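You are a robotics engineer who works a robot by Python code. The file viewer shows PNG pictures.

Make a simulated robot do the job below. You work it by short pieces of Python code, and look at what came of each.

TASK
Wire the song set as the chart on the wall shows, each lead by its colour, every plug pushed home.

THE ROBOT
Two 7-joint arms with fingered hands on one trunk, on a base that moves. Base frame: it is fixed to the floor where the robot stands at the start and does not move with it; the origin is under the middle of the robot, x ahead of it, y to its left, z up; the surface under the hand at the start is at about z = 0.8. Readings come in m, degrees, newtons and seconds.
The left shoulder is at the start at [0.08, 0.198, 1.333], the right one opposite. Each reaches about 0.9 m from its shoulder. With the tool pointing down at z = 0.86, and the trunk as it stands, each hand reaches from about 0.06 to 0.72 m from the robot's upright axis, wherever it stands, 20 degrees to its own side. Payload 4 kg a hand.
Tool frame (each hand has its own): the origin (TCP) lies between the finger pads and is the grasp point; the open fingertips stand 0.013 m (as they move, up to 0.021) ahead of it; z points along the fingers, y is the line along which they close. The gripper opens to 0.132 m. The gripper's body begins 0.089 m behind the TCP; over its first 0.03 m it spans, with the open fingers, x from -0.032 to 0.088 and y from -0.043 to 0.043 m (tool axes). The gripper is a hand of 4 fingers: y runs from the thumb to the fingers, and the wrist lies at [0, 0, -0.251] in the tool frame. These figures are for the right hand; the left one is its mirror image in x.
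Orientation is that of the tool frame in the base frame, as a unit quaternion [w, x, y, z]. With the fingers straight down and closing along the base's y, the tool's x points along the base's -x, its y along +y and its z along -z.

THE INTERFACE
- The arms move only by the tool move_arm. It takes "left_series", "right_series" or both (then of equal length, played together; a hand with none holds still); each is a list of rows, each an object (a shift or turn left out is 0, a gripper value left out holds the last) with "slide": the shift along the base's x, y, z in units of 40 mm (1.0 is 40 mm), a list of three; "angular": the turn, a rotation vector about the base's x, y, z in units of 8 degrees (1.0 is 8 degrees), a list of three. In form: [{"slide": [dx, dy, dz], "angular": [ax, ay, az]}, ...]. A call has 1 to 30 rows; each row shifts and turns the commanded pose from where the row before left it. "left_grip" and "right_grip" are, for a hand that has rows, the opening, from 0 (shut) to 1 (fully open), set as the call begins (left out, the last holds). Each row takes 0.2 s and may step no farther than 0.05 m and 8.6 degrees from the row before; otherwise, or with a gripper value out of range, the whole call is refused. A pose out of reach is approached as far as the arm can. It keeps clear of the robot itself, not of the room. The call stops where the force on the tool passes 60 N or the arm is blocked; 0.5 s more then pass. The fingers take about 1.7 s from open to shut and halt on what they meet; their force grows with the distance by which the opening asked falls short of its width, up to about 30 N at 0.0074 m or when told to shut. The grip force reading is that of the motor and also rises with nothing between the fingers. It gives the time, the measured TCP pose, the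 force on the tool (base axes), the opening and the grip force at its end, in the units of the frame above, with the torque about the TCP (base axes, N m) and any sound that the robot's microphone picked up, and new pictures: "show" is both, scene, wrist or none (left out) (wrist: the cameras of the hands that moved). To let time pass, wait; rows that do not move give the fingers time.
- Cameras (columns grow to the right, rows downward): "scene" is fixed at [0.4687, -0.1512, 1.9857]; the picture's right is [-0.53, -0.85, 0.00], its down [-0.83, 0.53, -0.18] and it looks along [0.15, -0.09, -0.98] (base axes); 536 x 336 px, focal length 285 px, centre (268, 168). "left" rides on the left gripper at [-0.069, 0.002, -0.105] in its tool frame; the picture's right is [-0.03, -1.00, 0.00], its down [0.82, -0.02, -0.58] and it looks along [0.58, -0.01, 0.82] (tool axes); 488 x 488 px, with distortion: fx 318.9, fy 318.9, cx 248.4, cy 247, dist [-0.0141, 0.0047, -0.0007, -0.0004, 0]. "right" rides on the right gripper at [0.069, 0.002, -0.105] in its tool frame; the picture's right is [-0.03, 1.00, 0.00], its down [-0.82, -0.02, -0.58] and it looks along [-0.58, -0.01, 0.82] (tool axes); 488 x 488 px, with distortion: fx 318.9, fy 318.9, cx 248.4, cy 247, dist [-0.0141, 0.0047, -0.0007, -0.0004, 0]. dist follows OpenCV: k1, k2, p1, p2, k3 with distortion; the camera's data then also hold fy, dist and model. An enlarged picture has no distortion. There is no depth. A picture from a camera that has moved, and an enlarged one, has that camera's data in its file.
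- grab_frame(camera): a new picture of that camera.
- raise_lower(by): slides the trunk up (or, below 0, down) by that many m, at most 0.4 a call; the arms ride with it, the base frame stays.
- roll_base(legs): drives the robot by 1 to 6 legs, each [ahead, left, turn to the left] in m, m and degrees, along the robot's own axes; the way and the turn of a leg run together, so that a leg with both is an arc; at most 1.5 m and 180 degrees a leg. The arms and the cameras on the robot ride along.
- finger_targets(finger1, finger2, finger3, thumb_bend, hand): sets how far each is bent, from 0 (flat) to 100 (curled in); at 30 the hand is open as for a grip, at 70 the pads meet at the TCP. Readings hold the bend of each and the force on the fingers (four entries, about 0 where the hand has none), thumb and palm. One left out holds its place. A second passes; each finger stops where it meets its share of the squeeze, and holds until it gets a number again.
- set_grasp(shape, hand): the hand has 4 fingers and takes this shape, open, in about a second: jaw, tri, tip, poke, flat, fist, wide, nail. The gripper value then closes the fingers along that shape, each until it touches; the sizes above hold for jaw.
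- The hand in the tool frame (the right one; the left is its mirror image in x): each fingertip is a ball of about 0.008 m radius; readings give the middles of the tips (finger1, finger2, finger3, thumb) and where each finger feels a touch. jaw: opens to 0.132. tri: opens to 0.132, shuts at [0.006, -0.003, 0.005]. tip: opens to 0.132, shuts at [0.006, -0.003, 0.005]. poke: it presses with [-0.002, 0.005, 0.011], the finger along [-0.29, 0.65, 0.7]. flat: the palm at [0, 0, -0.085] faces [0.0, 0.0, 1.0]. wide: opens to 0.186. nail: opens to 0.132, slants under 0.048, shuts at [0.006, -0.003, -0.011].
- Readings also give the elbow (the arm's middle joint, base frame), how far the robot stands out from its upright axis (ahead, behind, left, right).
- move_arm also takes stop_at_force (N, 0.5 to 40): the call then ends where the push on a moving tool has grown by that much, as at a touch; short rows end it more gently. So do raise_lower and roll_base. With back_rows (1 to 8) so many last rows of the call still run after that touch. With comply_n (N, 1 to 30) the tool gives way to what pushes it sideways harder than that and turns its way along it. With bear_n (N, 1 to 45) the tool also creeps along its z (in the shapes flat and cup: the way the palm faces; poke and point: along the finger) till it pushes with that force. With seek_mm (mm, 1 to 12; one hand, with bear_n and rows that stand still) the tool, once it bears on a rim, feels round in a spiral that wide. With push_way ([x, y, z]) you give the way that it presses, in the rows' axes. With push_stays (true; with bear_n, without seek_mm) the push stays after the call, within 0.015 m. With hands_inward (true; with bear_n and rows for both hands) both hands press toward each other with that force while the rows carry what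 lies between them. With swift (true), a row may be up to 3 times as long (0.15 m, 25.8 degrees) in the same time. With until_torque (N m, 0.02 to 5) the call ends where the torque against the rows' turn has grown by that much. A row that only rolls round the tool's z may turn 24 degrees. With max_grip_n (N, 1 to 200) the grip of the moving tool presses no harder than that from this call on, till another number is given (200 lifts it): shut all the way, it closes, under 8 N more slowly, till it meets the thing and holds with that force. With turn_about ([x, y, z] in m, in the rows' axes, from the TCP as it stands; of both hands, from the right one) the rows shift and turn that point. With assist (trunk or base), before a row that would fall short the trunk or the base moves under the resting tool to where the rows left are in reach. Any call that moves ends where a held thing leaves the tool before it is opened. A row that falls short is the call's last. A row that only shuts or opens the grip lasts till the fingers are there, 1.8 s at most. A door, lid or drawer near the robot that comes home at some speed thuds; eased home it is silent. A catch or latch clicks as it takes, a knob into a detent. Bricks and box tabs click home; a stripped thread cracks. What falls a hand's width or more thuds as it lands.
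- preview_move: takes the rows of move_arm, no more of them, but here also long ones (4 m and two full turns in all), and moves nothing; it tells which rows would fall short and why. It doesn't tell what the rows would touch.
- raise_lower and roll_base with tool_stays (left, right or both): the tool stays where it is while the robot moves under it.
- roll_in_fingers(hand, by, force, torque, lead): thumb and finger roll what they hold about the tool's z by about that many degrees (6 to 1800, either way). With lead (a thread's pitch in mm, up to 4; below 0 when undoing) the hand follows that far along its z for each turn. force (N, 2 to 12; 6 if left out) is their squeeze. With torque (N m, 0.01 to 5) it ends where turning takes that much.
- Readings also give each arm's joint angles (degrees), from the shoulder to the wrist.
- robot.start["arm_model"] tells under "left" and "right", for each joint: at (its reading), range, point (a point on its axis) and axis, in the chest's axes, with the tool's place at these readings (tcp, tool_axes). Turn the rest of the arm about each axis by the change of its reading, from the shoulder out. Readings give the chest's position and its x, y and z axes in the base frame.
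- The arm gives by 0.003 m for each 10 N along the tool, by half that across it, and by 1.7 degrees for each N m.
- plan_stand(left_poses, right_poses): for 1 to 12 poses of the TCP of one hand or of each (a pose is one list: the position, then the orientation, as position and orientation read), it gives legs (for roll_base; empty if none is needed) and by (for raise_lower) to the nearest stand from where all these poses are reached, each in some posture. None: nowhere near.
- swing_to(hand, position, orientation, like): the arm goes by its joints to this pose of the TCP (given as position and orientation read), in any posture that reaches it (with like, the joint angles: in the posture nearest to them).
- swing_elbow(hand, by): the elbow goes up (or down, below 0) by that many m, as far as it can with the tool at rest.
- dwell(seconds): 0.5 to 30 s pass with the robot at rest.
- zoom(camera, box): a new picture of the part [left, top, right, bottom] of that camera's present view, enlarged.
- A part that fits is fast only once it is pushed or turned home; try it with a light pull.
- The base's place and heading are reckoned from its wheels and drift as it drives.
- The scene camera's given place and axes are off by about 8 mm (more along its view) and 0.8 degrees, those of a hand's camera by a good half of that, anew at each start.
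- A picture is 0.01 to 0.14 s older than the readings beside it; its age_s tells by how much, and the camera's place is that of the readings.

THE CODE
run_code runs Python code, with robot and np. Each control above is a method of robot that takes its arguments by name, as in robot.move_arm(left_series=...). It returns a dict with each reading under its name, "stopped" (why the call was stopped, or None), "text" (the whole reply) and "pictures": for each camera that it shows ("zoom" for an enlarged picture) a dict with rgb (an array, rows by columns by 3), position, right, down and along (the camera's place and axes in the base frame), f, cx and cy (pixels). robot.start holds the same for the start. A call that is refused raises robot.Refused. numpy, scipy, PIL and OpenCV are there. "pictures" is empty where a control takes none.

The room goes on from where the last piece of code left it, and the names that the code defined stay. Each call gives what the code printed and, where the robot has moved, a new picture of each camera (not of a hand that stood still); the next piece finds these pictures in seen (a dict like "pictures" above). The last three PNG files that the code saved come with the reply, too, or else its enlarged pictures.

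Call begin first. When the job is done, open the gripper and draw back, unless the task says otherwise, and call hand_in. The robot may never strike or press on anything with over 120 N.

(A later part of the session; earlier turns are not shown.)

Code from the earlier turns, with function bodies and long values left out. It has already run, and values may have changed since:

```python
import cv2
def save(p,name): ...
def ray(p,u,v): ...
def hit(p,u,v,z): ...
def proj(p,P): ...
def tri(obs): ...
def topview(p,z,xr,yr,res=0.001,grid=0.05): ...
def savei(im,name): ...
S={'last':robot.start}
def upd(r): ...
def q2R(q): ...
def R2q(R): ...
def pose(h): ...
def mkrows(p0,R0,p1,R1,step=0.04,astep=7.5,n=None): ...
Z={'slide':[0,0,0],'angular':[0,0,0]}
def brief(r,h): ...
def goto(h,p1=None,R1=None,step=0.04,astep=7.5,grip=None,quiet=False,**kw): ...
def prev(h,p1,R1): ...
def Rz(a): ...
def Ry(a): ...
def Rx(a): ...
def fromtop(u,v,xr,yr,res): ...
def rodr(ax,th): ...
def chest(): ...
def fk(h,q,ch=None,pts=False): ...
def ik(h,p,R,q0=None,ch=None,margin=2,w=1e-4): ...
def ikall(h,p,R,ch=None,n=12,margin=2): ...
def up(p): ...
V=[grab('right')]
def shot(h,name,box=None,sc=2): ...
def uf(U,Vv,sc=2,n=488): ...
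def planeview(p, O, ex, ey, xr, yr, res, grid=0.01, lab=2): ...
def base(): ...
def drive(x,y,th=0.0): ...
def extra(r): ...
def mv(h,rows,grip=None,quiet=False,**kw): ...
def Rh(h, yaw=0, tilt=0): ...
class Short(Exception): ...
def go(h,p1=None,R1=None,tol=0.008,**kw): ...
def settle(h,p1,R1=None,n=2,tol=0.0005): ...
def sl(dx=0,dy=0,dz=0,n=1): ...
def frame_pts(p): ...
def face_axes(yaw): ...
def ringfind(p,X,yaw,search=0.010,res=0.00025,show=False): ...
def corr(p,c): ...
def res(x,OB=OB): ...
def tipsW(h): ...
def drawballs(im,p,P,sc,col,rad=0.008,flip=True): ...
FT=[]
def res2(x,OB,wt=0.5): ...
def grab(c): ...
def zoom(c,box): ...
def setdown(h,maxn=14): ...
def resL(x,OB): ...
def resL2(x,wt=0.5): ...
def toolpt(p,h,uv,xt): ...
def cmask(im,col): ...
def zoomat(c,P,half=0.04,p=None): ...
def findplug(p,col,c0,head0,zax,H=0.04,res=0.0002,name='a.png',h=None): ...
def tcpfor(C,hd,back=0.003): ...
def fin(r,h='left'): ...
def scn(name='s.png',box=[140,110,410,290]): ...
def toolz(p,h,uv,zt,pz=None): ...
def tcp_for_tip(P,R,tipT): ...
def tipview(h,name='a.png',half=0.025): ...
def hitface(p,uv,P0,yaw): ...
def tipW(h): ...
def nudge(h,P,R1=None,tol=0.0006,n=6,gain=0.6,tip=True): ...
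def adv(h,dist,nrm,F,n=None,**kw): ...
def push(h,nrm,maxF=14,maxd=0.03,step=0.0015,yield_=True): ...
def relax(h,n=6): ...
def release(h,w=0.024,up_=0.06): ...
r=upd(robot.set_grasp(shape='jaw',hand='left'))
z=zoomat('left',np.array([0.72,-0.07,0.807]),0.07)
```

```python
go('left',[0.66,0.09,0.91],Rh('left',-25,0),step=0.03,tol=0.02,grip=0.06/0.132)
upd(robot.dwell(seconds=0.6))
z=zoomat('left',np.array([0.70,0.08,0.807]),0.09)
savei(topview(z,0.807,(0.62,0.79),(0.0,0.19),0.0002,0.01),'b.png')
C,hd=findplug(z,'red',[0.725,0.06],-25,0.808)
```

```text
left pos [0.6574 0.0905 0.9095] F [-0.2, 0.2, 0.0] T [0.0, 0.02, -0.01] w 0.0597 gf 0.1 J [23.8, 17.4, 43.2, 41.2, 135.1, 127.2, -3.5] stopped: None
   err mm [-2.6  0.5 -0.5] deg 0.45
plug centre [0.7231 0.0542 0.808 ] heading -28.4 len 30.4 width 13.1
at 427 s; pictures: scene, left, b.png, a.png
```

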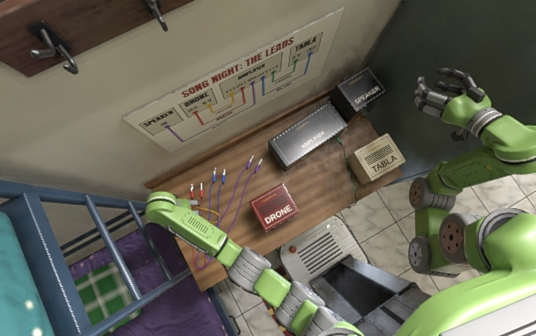

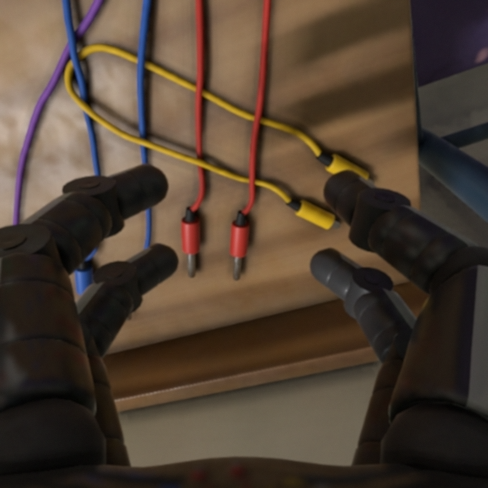

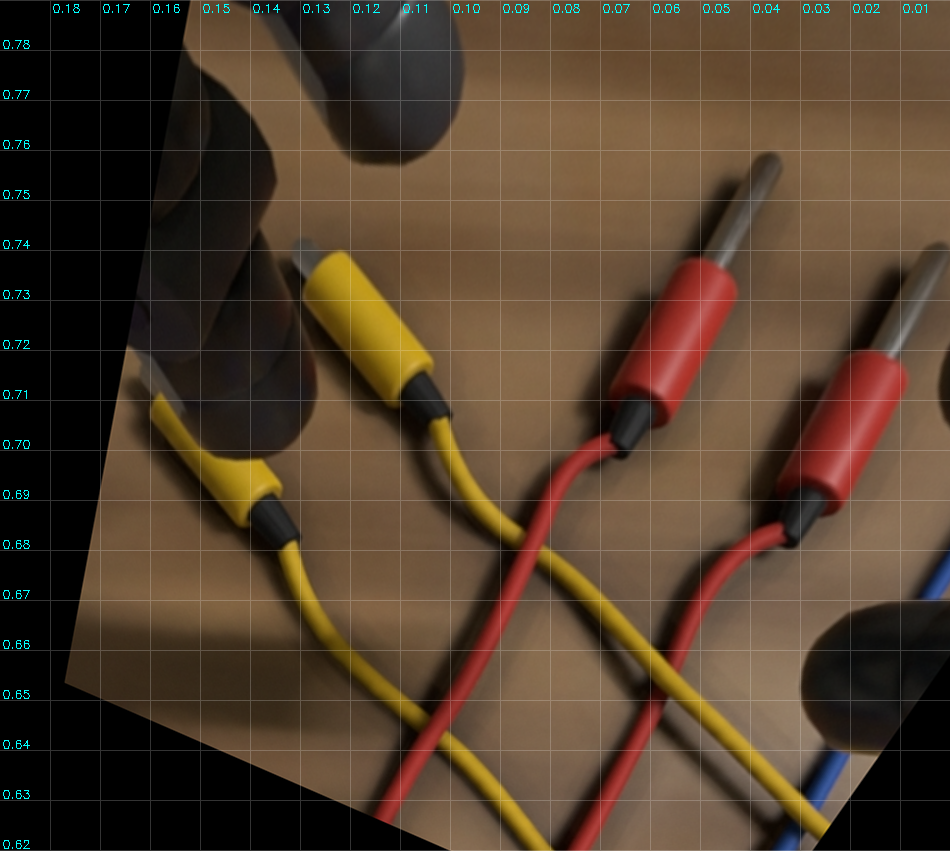

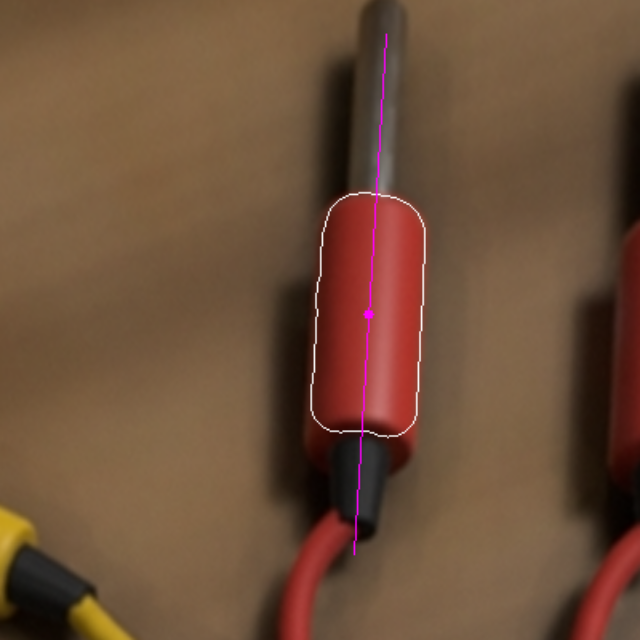

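```python
ZT=0.801
def jawpick(h,col,C,hd,rad,tilt=20,w=0.023,fwd=-0.001):
    Rg=Rh(h,hd,tilt); sx=-1 if h=='left' else 1
    off=np.array([0.018*sx,0,0.005])
    def tcp(C,hd,zb): 
        P=np.array([C[0],C[1],zb])+Rz(hd).apply([fwd,0,0]); return P-Rh(h,hd,tilt).apply(off)
    go(h,tcp(C,hd,ZT+0.04),Rg,grip=w/0.132,step=0.025,tol=0.012,quiet=True)
    mv(h,[Z]*4,quiet=True)
    z=zoomat(h,C); C,hd=findplug(z,col,C,hd,ZT+rad)
    nudge(h,tcp(C,hd,ZT+0.020),Rh(h,hd,tilt),tip=False,tol=0.001)
    r=mv(h,sl(dz=-0.016,n=8),stop_at_force=2.5)
    return C,hd
def hview(h,name='b.png',box=[130,110,360,340]): return shot(h,name,box)
C,hd=jawpick('left','red',C,hd,0.0067)
hview('left')
```

```text
plug centre [0.7275 0.0552 0.8077] heading -28.6 len 31.4 width 12.6
   !! left hand out of reach, approached as far as the arm can: row 3 (row 3: joint 5 at its end (1 is at the shoulder); short by 0.004 m and 0.0 degrees)
  nudged [0.74   0.0488 0.8322] err [0.1 0.4 0.3] ang 0.31 n 3 F [-0.2, -0.4, 0.6]
   !! left hand out of reach, approached as far as the arm can: row 5 (row 5: joint 5 at its end (1 is at the shoulder); short by 0.003 m and 0.0 degrees)
  left pos [0.7382 0.0488 0.8254] F [-0.2, 0.2, 0.1] T [0.02, 0.0, 0.02] w 0.0236 gf 0.0 J [23.4, 28.9, 11.7, 55.2, 164.9, 100.1, 7.1] stopped: None
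at 440 s; pictures: scene, left, a.png, b.png
```

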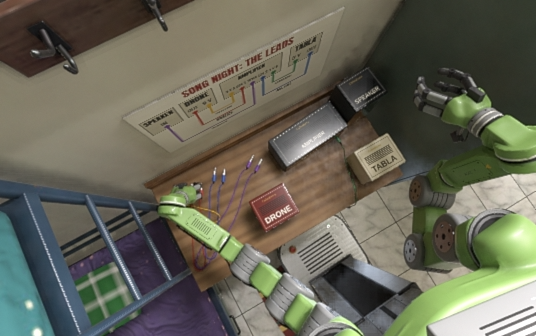

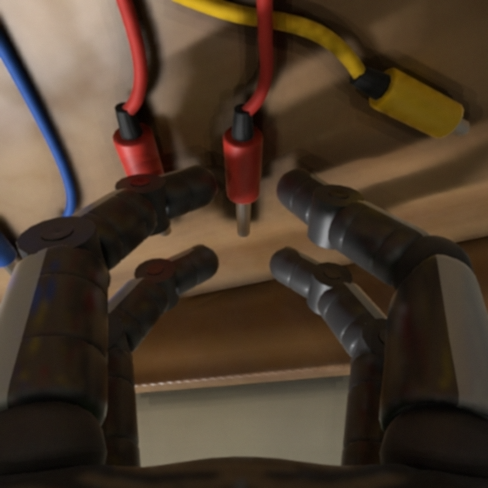

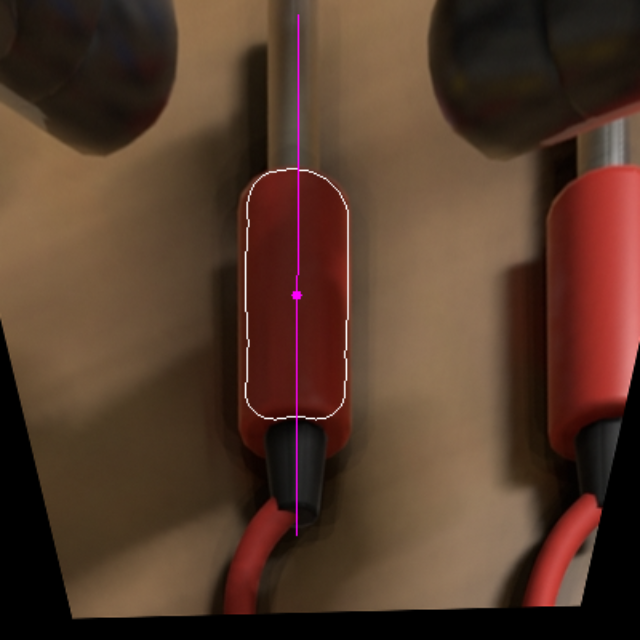

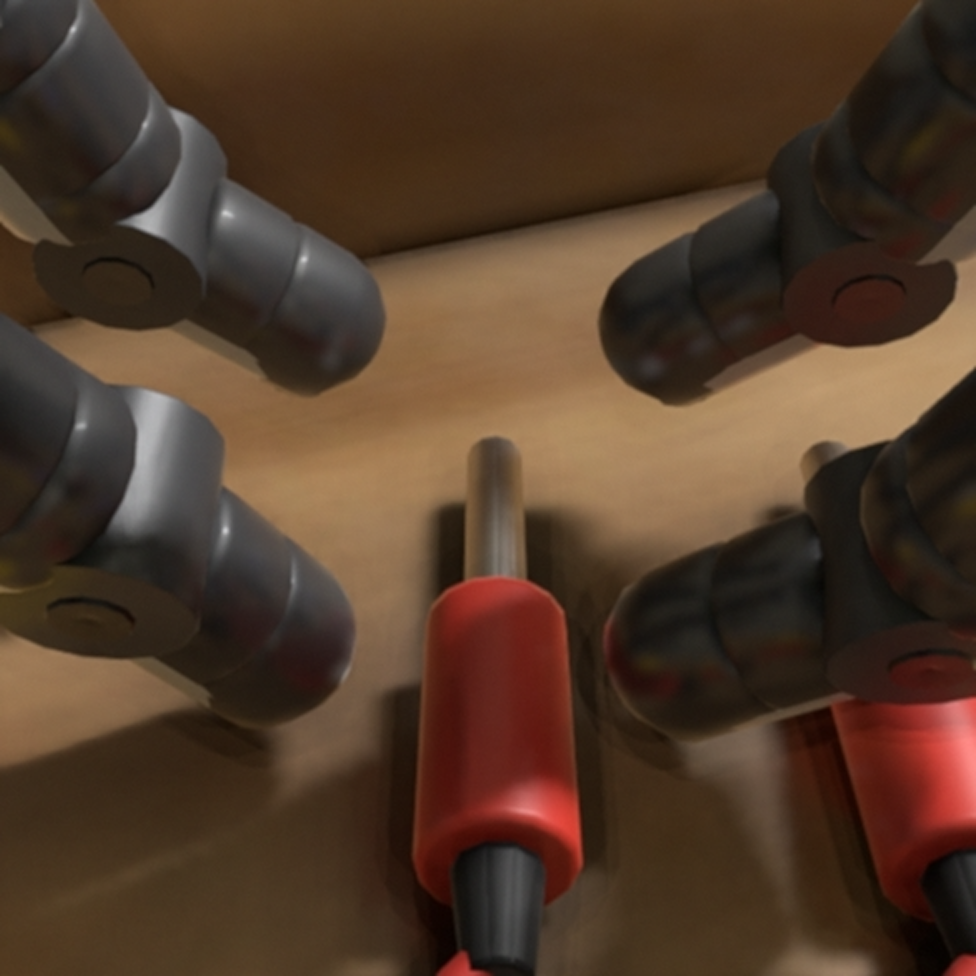

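```python
r=upd(robot.raise_lower(by=-0.05,tool_stays='left')); extra(r); brief(r,'left')
r=mv('left',sl(dz=-0.010,n=5),stop_at_force=2.5)
r=mv('left',[Z]*3,bear_n=3,push_way=[0,0,-1]); fin(r)
r=mv('left',[Z]*8,grip=0,bear_n=3,push_way=[0,0,-1]); fin(r)
r=mv('left',sl(dz=0.016,n=2)+[Z]*3); fin(r)
hview('left')
```

```text
!! left hand out of reach, approached as far as the arm can: row 1
  left pos [0.7382 0.0487 0.8254] F [-0.1, 0.2, 0.0] T [0.01, -0.01, -0.01] w 0.0236 gf 0.2 J [23.4, 28.9, 11.7, 55.2, 164.9, 100.1, 7.1] stopped: None
   !! left hand out of reach, approached as far as the arm can: row 2 (row 2: joint 5 at its end (1 is at the shoulder); short by 0.003 m and 0.0 degrees)
  left pos [0.7383 0.0483 0.823 ] F [-0.3, -0.3, -0.3] T [-0.02, 0.01, -0.01] w 0.0236 gf 0.1 J [23.5, 29.5, 9.7, 57.8, 164.2, 101.6, 6.7] stopped: None
  left pos [0.7384 0.049  0.8214] F [0.3, -0.5, 0.6] T [-0.03, 0.02, 0.02] w 0.0236 gf 0.1 J [23.4, 29.6, 9.4, 57.5, 164.6, 100.8, 6.9] stopped: None
   mean [0.07, -0.32, 0.28] ff [1.1, 0.0, 0.0, 0.0, 0.0, 0.1] tips [[-0.0184, 0.0196, 0.0047], [0.0177, 0.0197, 0.0052], [0.0182, -0.0196, 0.0048], [-0.0181, -0.0191, 0.0049]]
  left pos [0.738  0.0492 0.821 ] F [0.8, -0.7, 3.7] T [0.02, 0.01, -0.01] w 0.0068 gf 30.4 J [23.4, 32.4, 3.5, 61.3, 164.1, 101.8, 6.7] stopped: None
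   mean [-0.15, 0.01, 2.32] ff [24.0, 0.0, 0.1, 0.0, 24.0, 0.0] tips [[-0.0178, 0.0124, 0.0036], [0.0183, 0.0051, 0.0042], [0.0179, -0.004, 0.0034], [-0.0179, -0.0101, 0.0042]]
  left pos [0.7388 0.0488 0.8331] F [0.1, -0.5, -0.1] T [0.0, 0.01, 0.03] w 0.006 gf 13.0 J [23.4, 31.6, 5.1, 63.2, 162.4, 105.3, 5.8] stopped: None
   mean [-0.14, -0.28, 0.18] ff [10.1, 0.1, 0.0, 0.0, 10.7, 0.0] tips [[-0.0182, 0.011, 0.0046], [0.0186, 0.006, 0.0034], [0.0181, -0.0041, 0.0046], [-0.0179, -0.0115, 0.0039]]
at 451 s; pictures: scene, left, b.png
```

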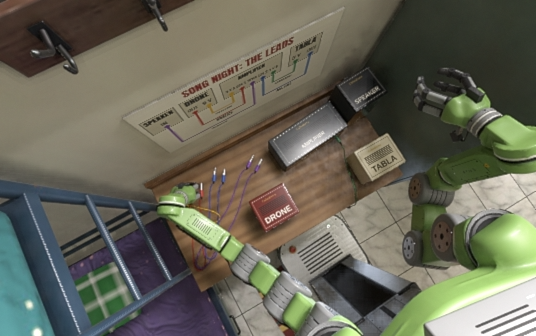

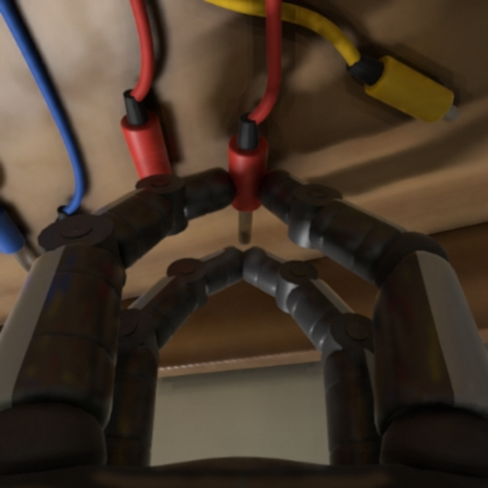

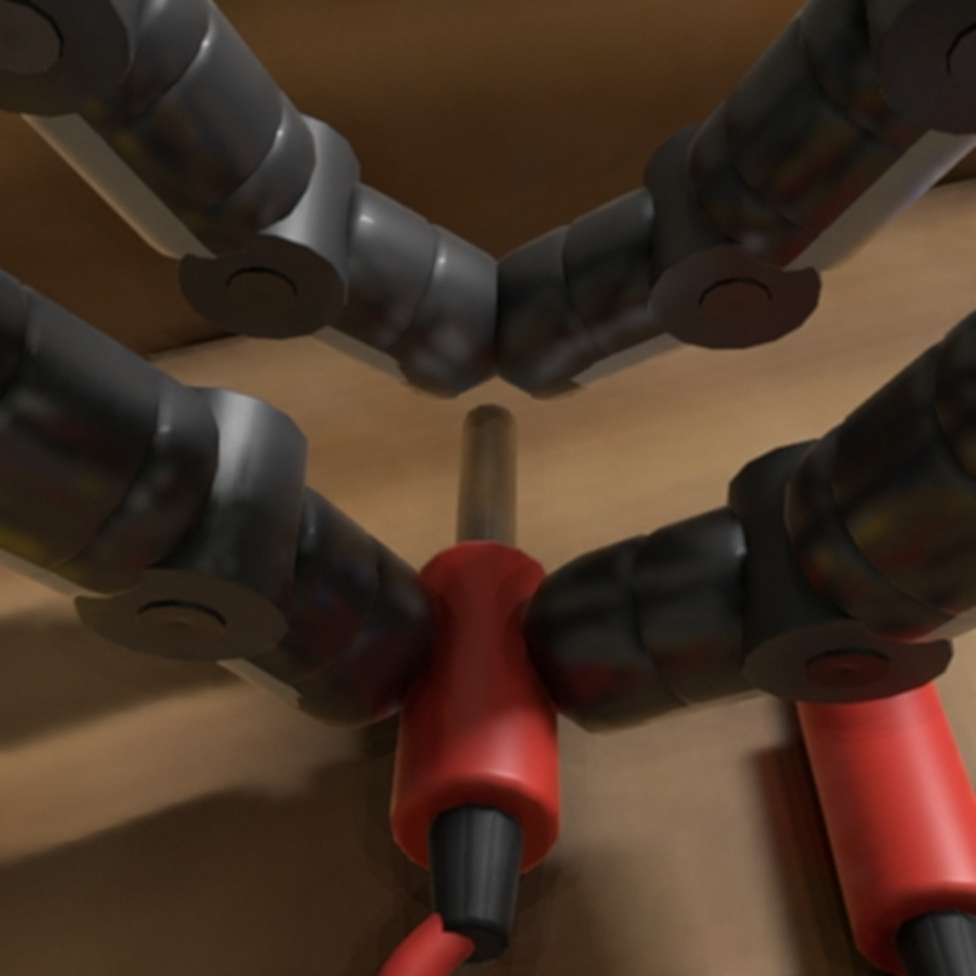

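```python
for tl in (5,10):
    q,e,a=ik('left',np.array([0.43,-0.04,0.82]),Rh('left',-95,tl),margin=1); print(np.round(q),e,a)
go('left',[0.72,0.04,0.885],Rh('left',-28,12),step=0.02,tol=0.02); fin(S['last'])
go('left',[0.58,-0.03,0.90],Rh('left',-60,8),step=0.03,tol=0.02); fin(S['last'])
go('left',[0.44,-0.01,0.87],Rh('left',-92,6),step=0.03,tol=0.02); fin(S['last'])
shot('left','a.png')
scn()
```

```text
[ 22. -10.   1. 124. 114. 160. -95.] 4.32187254155242e-07 0.00015439256403475965
[ 26. -28.  37. 100. 127. 151. -89.] 2.335245714543346e-06 0.00045508846043606257
  left pos [0.7192 0.0391 0.889 ] F [0.8, -0.6, -0.5] T [0.03, 0.03, 0.02] w 0.007 gf 13.3 J [20.3, 30.1, 12.1, 66.3, 145.3, 124.4, 0.8] stopped: None
   err mm [-0.8 -0.9  4. ] deg 0.38
   mean None ff [21.1, 0.0, 0.0, 0.1, 19.0, 0.0] tips [[-0.0182, 0.011, 0.0046], [0.0179, 0.0047, 0.0033], [0.0182, -0.0033, 0.004], [-0.0183, -0.0103, 0.003]]
   !! stopped in row 6 (left hand): the held thing left the tool; the commanded pose is now the measured one
  left pos [ 0.6088 -0.0133  0.8952] F [1.1, 0.1, 0.4] T [0.01, 0.04, 0.02] w 0.0002 gf 10.8 J [18.4, 4.2, 30.1, 82.7, 127.3, 149.6, -39.4] stopped: stopped in row 6 (left hand): the held thing left the tool; the commanded pose is now the measured one
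   err mm [28.8 16.7 -4.8] deg 6.6
Traceback (most recent call last):
  File "code78", line 5, in <module>
    go('left',[0.58,-0.03,0.90],Rh('left',-60,8),step=0.03,tol=0.02); fin(S['last'])
    ~~^^^^^^^^^^^^^^^^^^^^^^^^^^^^^^^^^^^^^^^^^^^^^^^^^^^^^^^^^^^^^^
  File "code20", line 7, in go
    raise Short('%s short/stopped: %s'%(h,r['stopped']))
Short: left short/stopped: stopped in row 6 (left hand): the held thing left the tool; the commanded pose is now the measured one
at 457 s; pictures: scene, left
```

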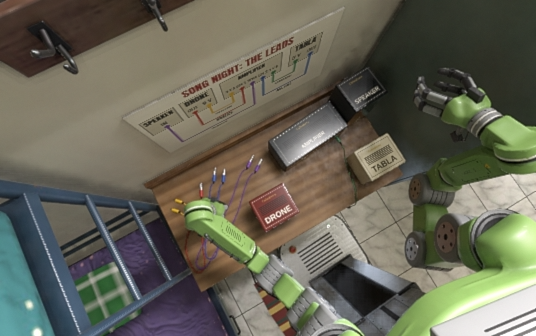

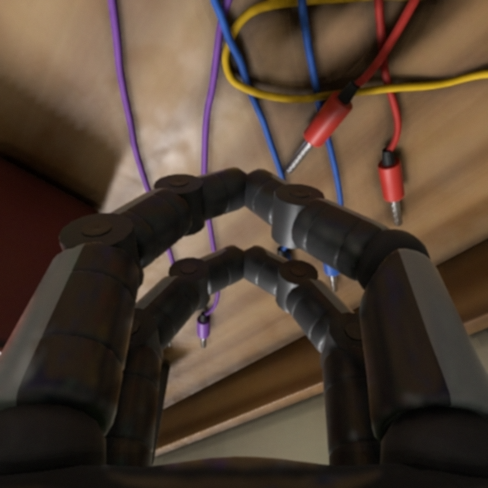

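```python
r=upd(robot.dwell(seconds=1.0)); extra(r)
go('left',[0.58,0.05,0.97],Rh('left',-30,0),step=0.03,tol=0.02,grip=1.0)
r=mv('left',[Z]*4,quiet=True)
pl=shot('left','a.png')
savei(topview(pl,0.806,(0.48,0.80),(-0.15,0.21),0.0004,0.05),'b.png')
```

```text
left pos [0.5805 0.0493 0.9701] F [-0.6, -0.6, -0.5] T [0.04, 0.04, 0.03] w 0.1314 gf 0.0 J [22.9, -3.6, 58.7, 63.4, 104.6, 165.1, -38.0] stopped: None
   err mm [ 0.5 -0.7  0.1] deg 0.17
at 465 s; pictures: scene, left, a.png, b.png
```

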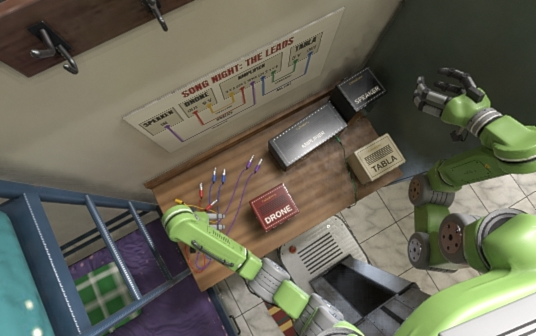

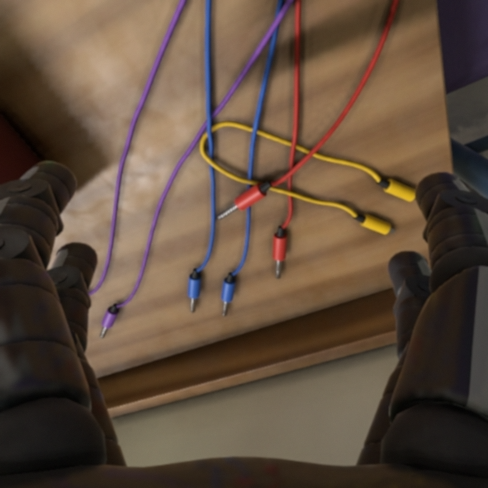

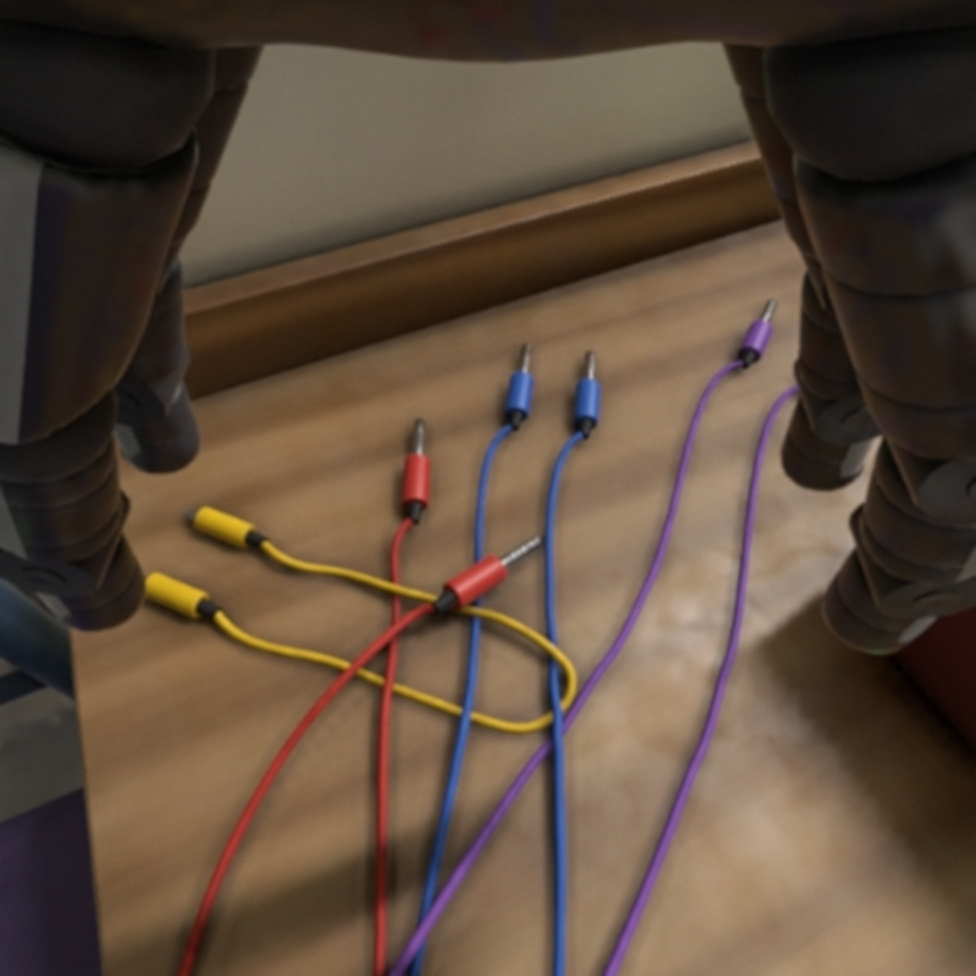

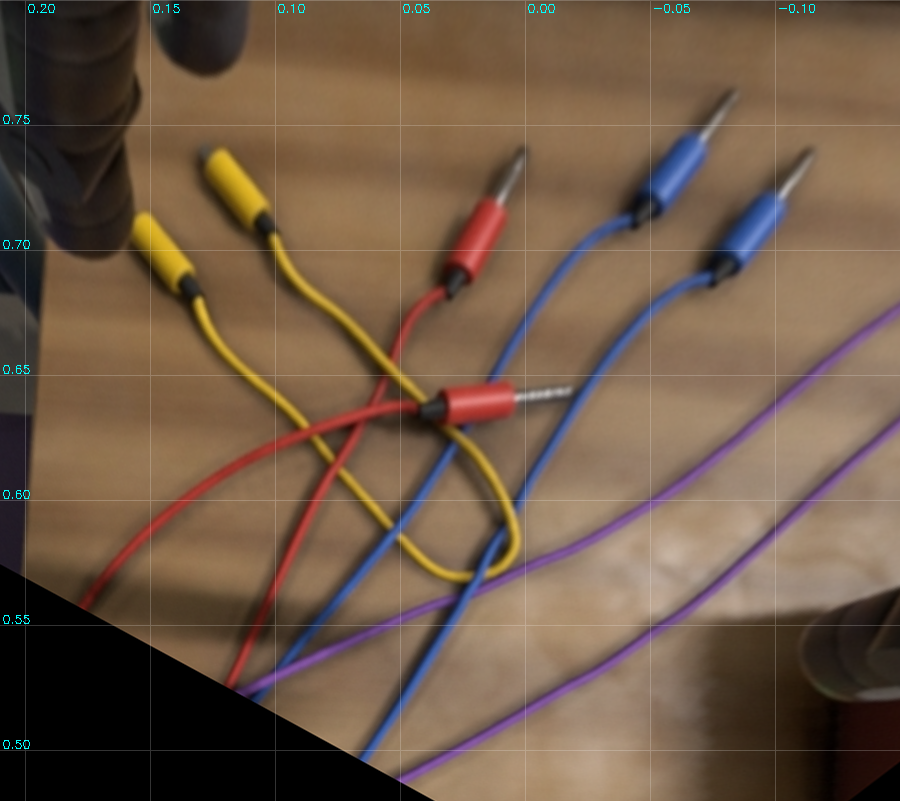

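```python
def nailtcp(h,C,hd,tilt,zb,back):
    sx=1 if h=='left' else -1
    P=np.array([C[0],C[1],zb])-Rz(hd).apply([back,0,0]); return P-Rh(h,hd,tilt).apply([0.018*sx,0,-0.011])
def nailhover(h,col,C,hd,rad,tilt=0,w=0.024,back=0.007):
    if S['last'][h+'_shape']!='nail': upd(robot.set_grasp(shape='nail',hand=h))
    p,R=pose(h); T=nailtcp(h,C,hd,tilt,ZT+0.055,back)
    go(h,[T[0],T[1],max(p[2],T[2])],Rh(h,hd,tilt),grip=w/0.132,step=0.03,tol=0.015,quiet=True)
    mv(h,[Z]*6,quiet=True)
    go(h,T,Rh(h,hd,tilt),step=0.025,tol=0.012,quiet=True); mv(h,[Z]*3,quiet=True)
    z=zoomat(h,np.array([C[0],C[1],ZT+rad])); C,hd=findplug(z,col,C,hd,ZT+rad)
    nudge(h,nailtcp(h,C,hd,tilt,ZT+0.024,back),Rh(h,hd,tilt),tip=False,tol=0.001)
    hview(h,'b.png',[120,130,370,380])
    return C,hd
def nailclose(h,F=3):
    r=mv(h,sl(dz=-0.02,n=10),stop_at_force=3,quiet=True)
    r=mv(h,[Z]*4,bear_n=F,push_way=[0,0,-1]); fin(r,h)
    r=mv(h,[Z]*10,grip=0,bear_n=F,max_grip_n=5,push_way=[0,0,-1],quiet=True); fin(r,h)
    r=mv(h,[Z]*5,grip=0,bear_n=F,max_grip_n=12,push_way=[0,0,-1],quiet=True)
    r=mv(h,[Z]*6,grip=0,bear_n=F,max_grip_n=200,push_way=[0,0,-1]); fin(r,h)
    hview(h,'a.png',[150,150,350,350])
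    r=mv(h,sl(dz=0.016,n=2)+[Z]*3); fin(r,h)
    hview(h,'b.png',[120,130,370,380])
C,hd=nailhover('left','red',[0.704,0.02],-28,0.0067,tilt=-4,w=0.030)
print(S['last']['left_joint angles'],S['last']['chest position'])
```

```text
plug centre [0.7068 0.0214 0.8077] heading -28.4 len 30.0 width 12.8
  nudged [0.684  0.0342 0.815 ] err [-0.2  0.6 -0.3] ang 0.33 n 5 F [0.6, 0.0, 0.9]
[15.8, 35.4, 4.0, 53.6, 137.7, 118.0, 6.0] [0.0997, -0.3149, 1.3313]
at 482 s; pictures: scene, left, a.png, b.png
```

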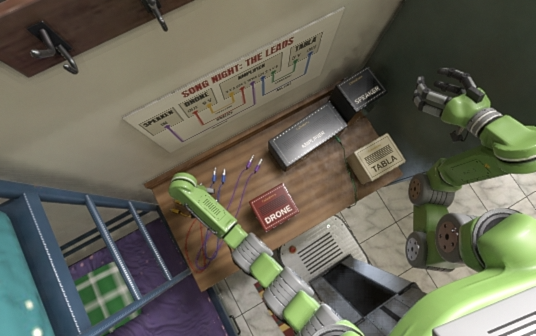

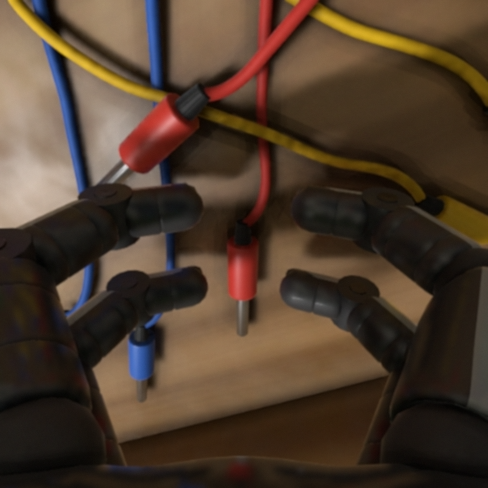

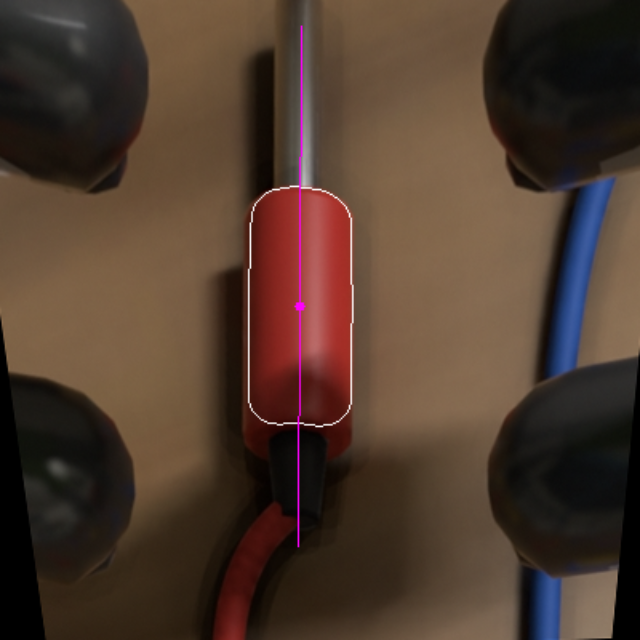

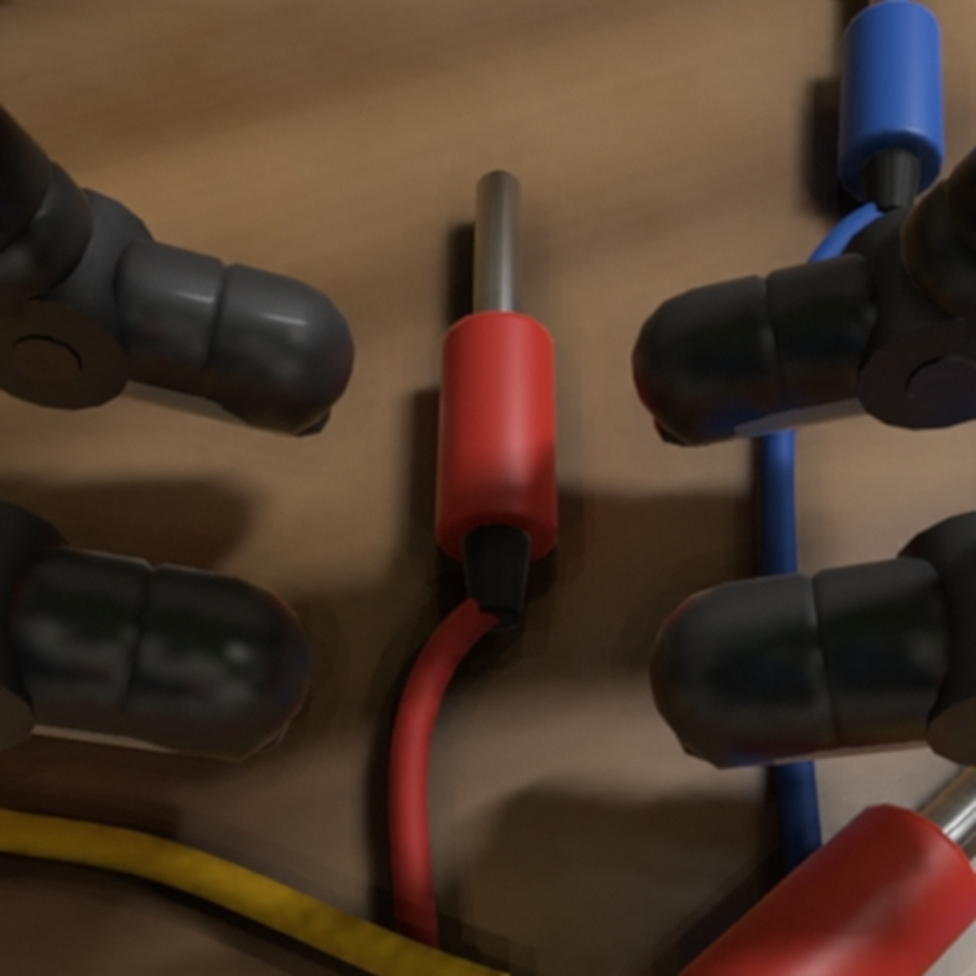

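```python
r=mv('left',[Z]*3,grip=0.026/0.132,quiet=True)
nailclose('left',4)
```

```text
!! stopped in row 10 (left hand): the force on the tool changed by as much as was asked; the commanded pose now lies on the row's line, as far along as the tool got
  left pos [0.6835 0.0336 0.7981] F [-0.7, -0.7, 4.5] T [-0.02, -0.09, 0.0] w 0.0265 gf 0.1 J [15.8, 36.7, 1.8, 51.2, 140.6, 112.8, 9.0] stopped: None
   mean [-0.32, -0.04, 3.18] ff [0.2, 1.5, 2.1, 0.0, 0.2, 0.0] tips [[-0.0185, 0.0209, -0.0111], [0.0177, 0.0207, -0.0114], [0.0182, -0.0207, -0.0107], [-0.0191, -0.0211, -0.0108]]
   mean [-0.49, -0.27, 3.92] ff [0.0, 6.2, 4.7, 0.1, 0.1, 0.1] tips [[-0.0177, 0.0044, -0.0102], [0.0182, 0.0129, -0.0107], [0.0181, -0.0131, -0.011], [-0.0191, -0.0086, -0.01]]
  left pos [0.6829 0.0345 0.7978] F [-1.8, -0.8, 4.5] T [-0.08, 0.0, -0.01] w 0.0024 gf 30.4 J [15.8, 37.2, 1.4, 50.4, 141.0, 112.2, 9.2] stopped: None
   mean [-0.58, -0.73, 4.02] ff [0.2, 26.1, 24.3, 0.0, 1.2, 0.0] tips [[-0.0177, 0.0044, -0.0102], [0.018, 0.0116, -0.0127], [0.0181, -0.0114, -0.0132], [-0.0191, -0.0086, -0.01]]
  left pos [0.6827 0.0332 0.8109] F [0.1, 1.1, -1.0] T [0.02, -0.04, -0.01] w 0.0024 gf 29.7 J [15.8, 35.5, 3.7, 53.0, 138.5, 116.6, 6.7] stopped: None
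   mean [0.0, 0.34, -0.16] ff [0.0, 25.0, 24.5, 0.0, 0.0, 0.0] tips [[-0.0177, 0.0044, -0.0102], [0.018, 0.0116, -0.0127], [0.0181, -0.0114, -0.0132], [-0.0191, -0.0086, -0.01]]
at 501 s; pictures: scene, left, a.png, b.png
```

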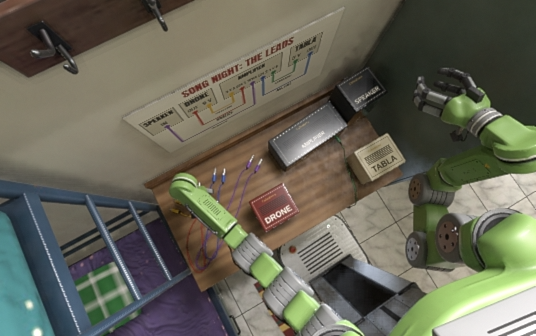

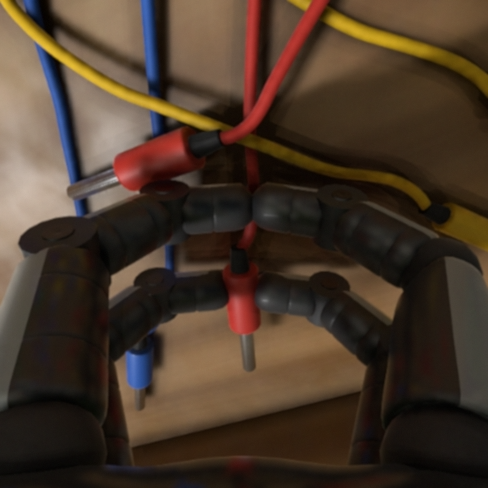

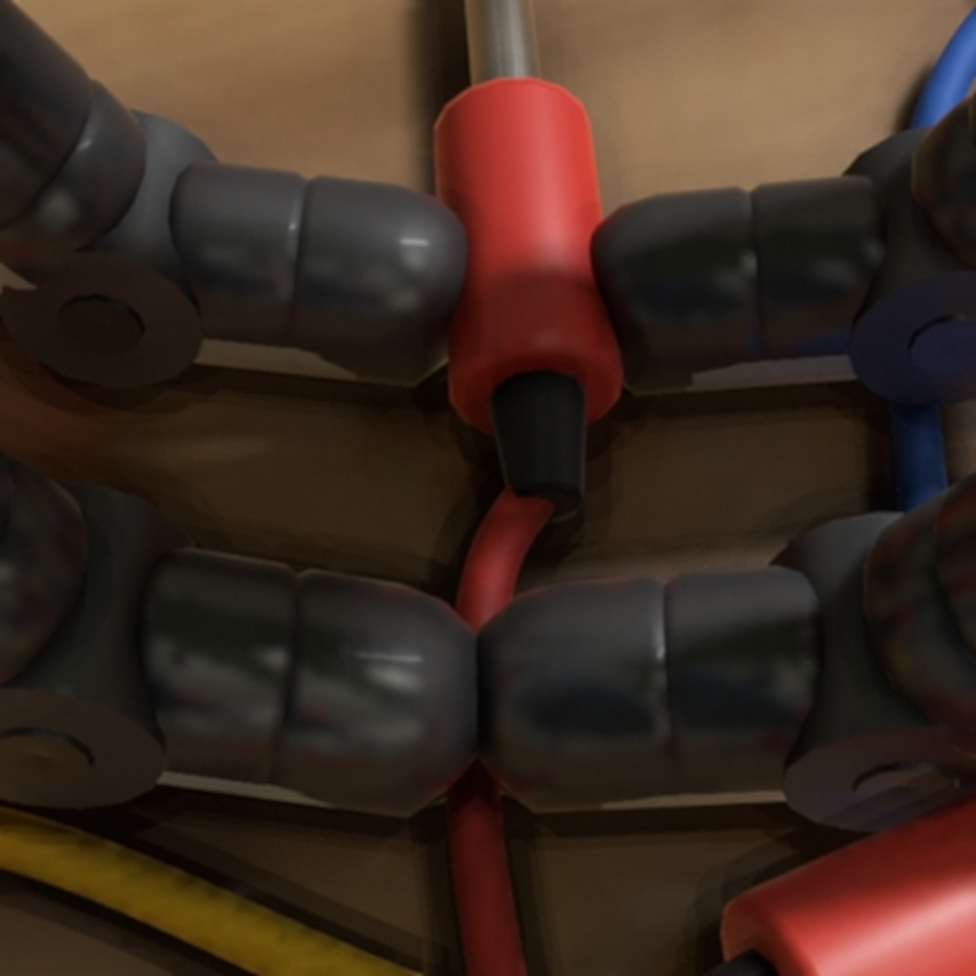

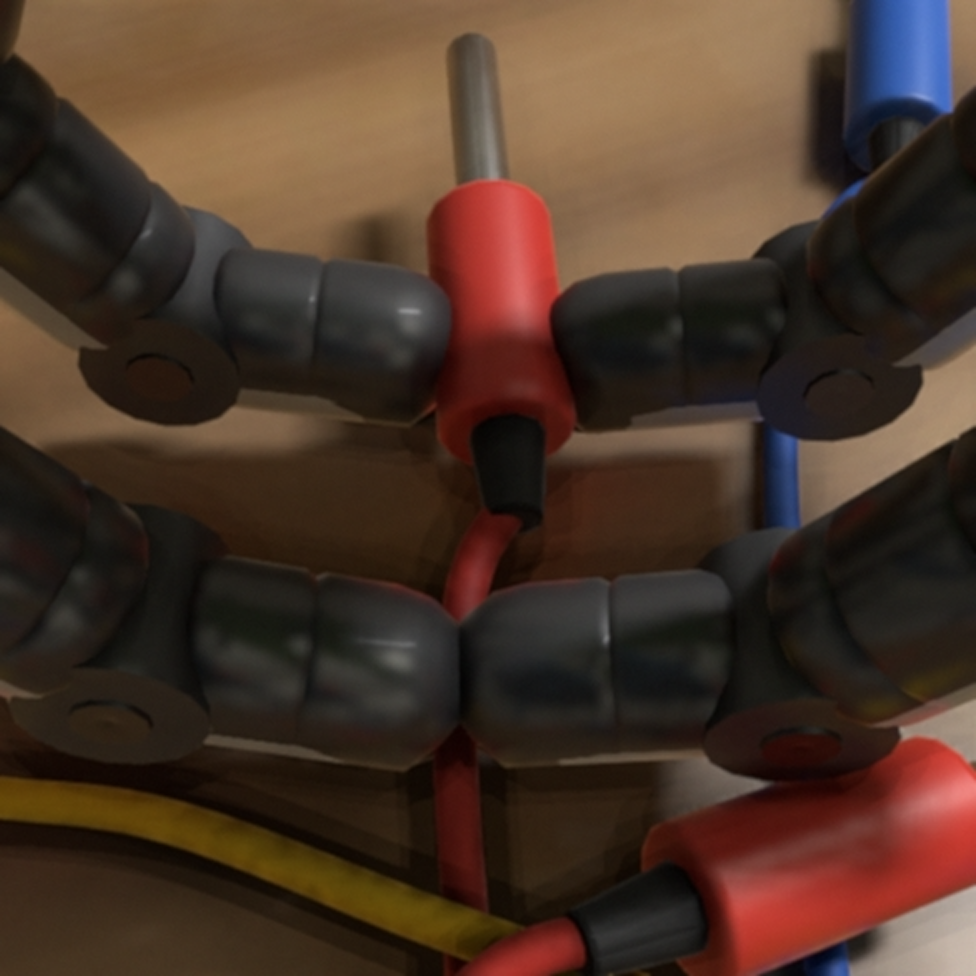

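```python
LB=[150,140,290,280]
go('left',[0.695,0.025,0.90],Rh('left',-25,0),step=0.012,tol=0.02); fin(S['last'])
hview('left','a.png',[0,0,488,488])
r=upd(robot.raise_lower(by=0.09)); extra(r); brief(r,'left')
go('left',[0.69,0.03,1.08],Rh('left',0,15),step=0.015,tol=0.02); fin(S['last'])
scn('s.png',LB)
```

```text
left pos [0.6954 0.0268 0.9001] F [-0.5, 0.1, 0.5] T [-0.04, -0.03, 0.01] w 0.0021 gf 30.0 J [15.7, 31.6, 14.6, 62.4, 126.6, 139.0, -3.8] stopped: None
   err mm [0.4 1.8 0.1] deg 0.24
   mean None ff [0.0, 24.9, 24.4, 0.0, 0.1, 0.0] tips [[-0.0179, 0.0047, -0.0104], [0.018, 0.0116, -0.0127], [0.0181, -0.0114, -0.0132], [-0.0191, -0.0086, -0.01]]
  left pos [0.6952 0.027  0.9911] F [0.1, -0.1, 0.0] T [0.01, 0.0, 0.01] w 0.0021 gf 29.8 J [15.7, 31.0, 16.4, 61.0, 126.6, 139.0, -3.8] stopped: None
  left pos [0.689  0.029  1.0794] F [0.6, 0.0, -0.4] T [0.01, -0.03, 0.0] w 0.0017 gf 30.3 J [18.5, 20.2, 26.4, 81.1, 123.8, 149.5, 13.1] stopped: None
   err mm [-1.  -1.  -0.6] deg 0.13
   mean None ff [0.0, 25.1, 24.5, 0.0, 0.0, 0.1] tips [[-0.0176, 0.0041, -0.011], [0.018, 0.0116, -0.0127], [0.0181, -0.0114, -0.0132], [-0.0179, -0.0093, -0.0107]]
at 512 s; pictures: scene, right, left, a.png, s.png
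```

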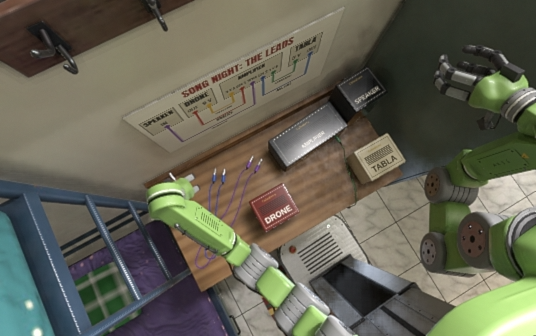

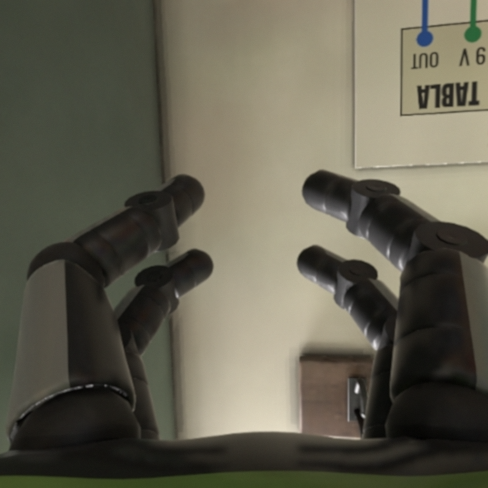

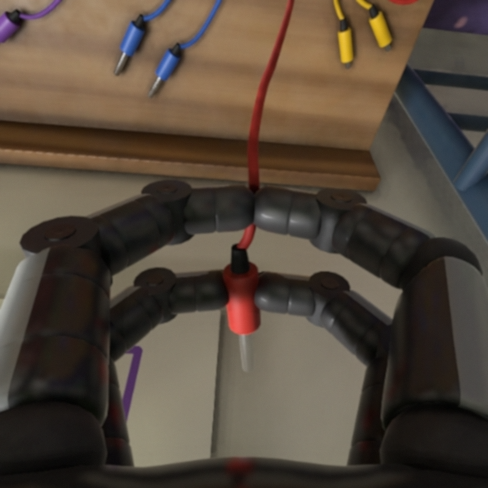

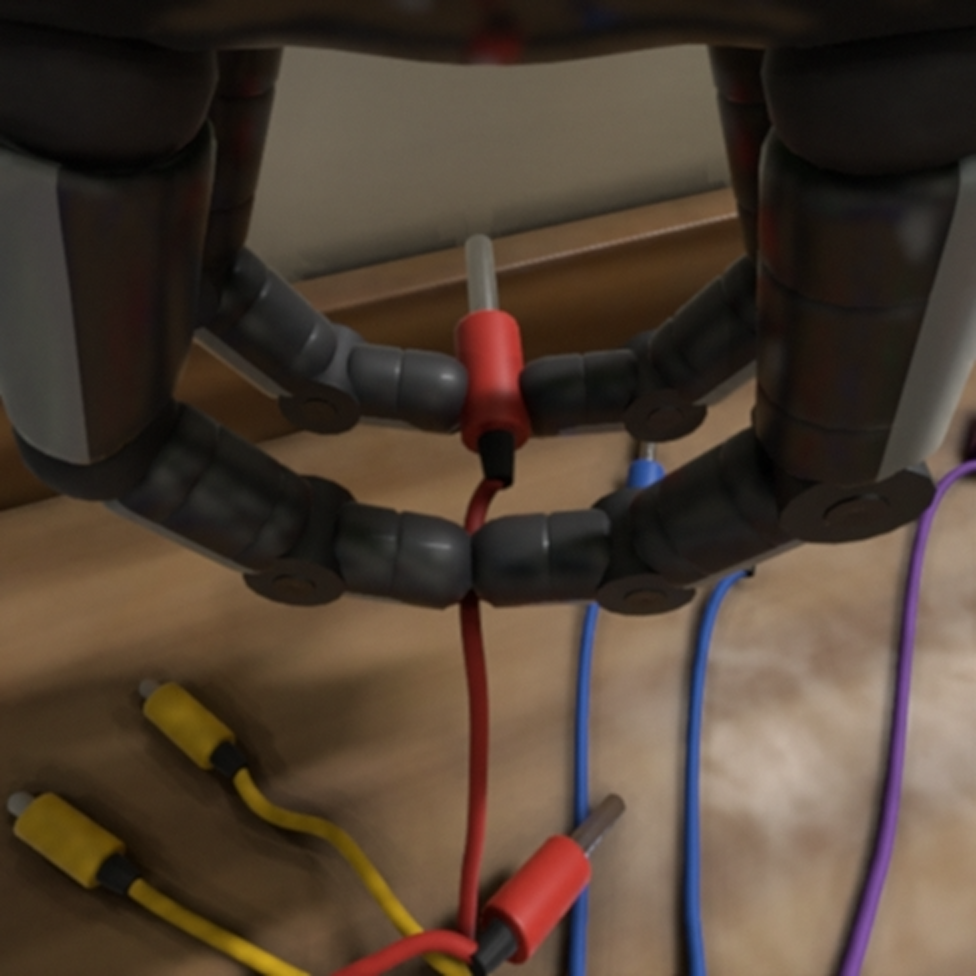

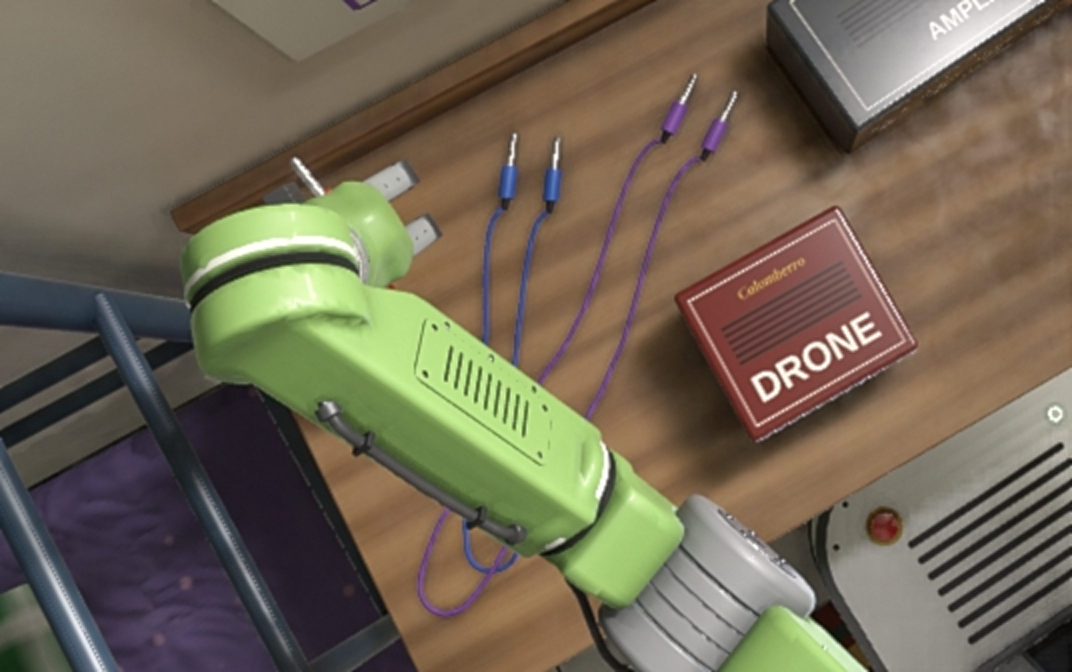

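```python
go('right',[0.58,-0.55,1.22],Rh('right',10,25),tol=0.03,grip=1.0)
go('right',[0.62,-0.36,1.10],Rh('right',75,15),tol=0.03)
pr=shot('right','a.png')
z=zoomat('right',np.array([0.62,0.08,0.86]),0.2); savei(cv2.resize(up(z),None,fx=2,fy=2,interpolation=cv2.INTER_CUBIC),'b.png')
```

```text
!! right hand out of reach, approached as far as the arm can: row 4 (row 4: joint 3, 6 at its end (1 is at the shoulder); short by 0.021 m and 4.0 degrees)
  right pos [ 0.5546 -0.6109  1.3285] F [-0.3, -0.3, 0.0] T [-0.02, 0.0, 0.0] w 0.1311 gf 0.1 J [24.4, -28.5, 95.6, 94.1, 122.9, 164.3, 5.0] stopped: None
   err mm [-25.4 -60.9 108.5] deg 21.7
Traceback (most recent call last):
  File "code83", line 2, in <module>
    go('right',[0.58,-0.55,1.22],Rh('right',10,25),tol=0.03,grip=1.0)
    ~~^^^^^^^^^^^^^^^^^^^^^^^^^^^^^^^^^^^^^^^^^^^^^^^^^^^^^^^^^^^^^^^
  File "code20", line 7, in go
    raise Short('%s short/stopped: %s'%(h,r['stopped']))
Short: right short/stopped: None
at 517 s; pictures: scene, right
```

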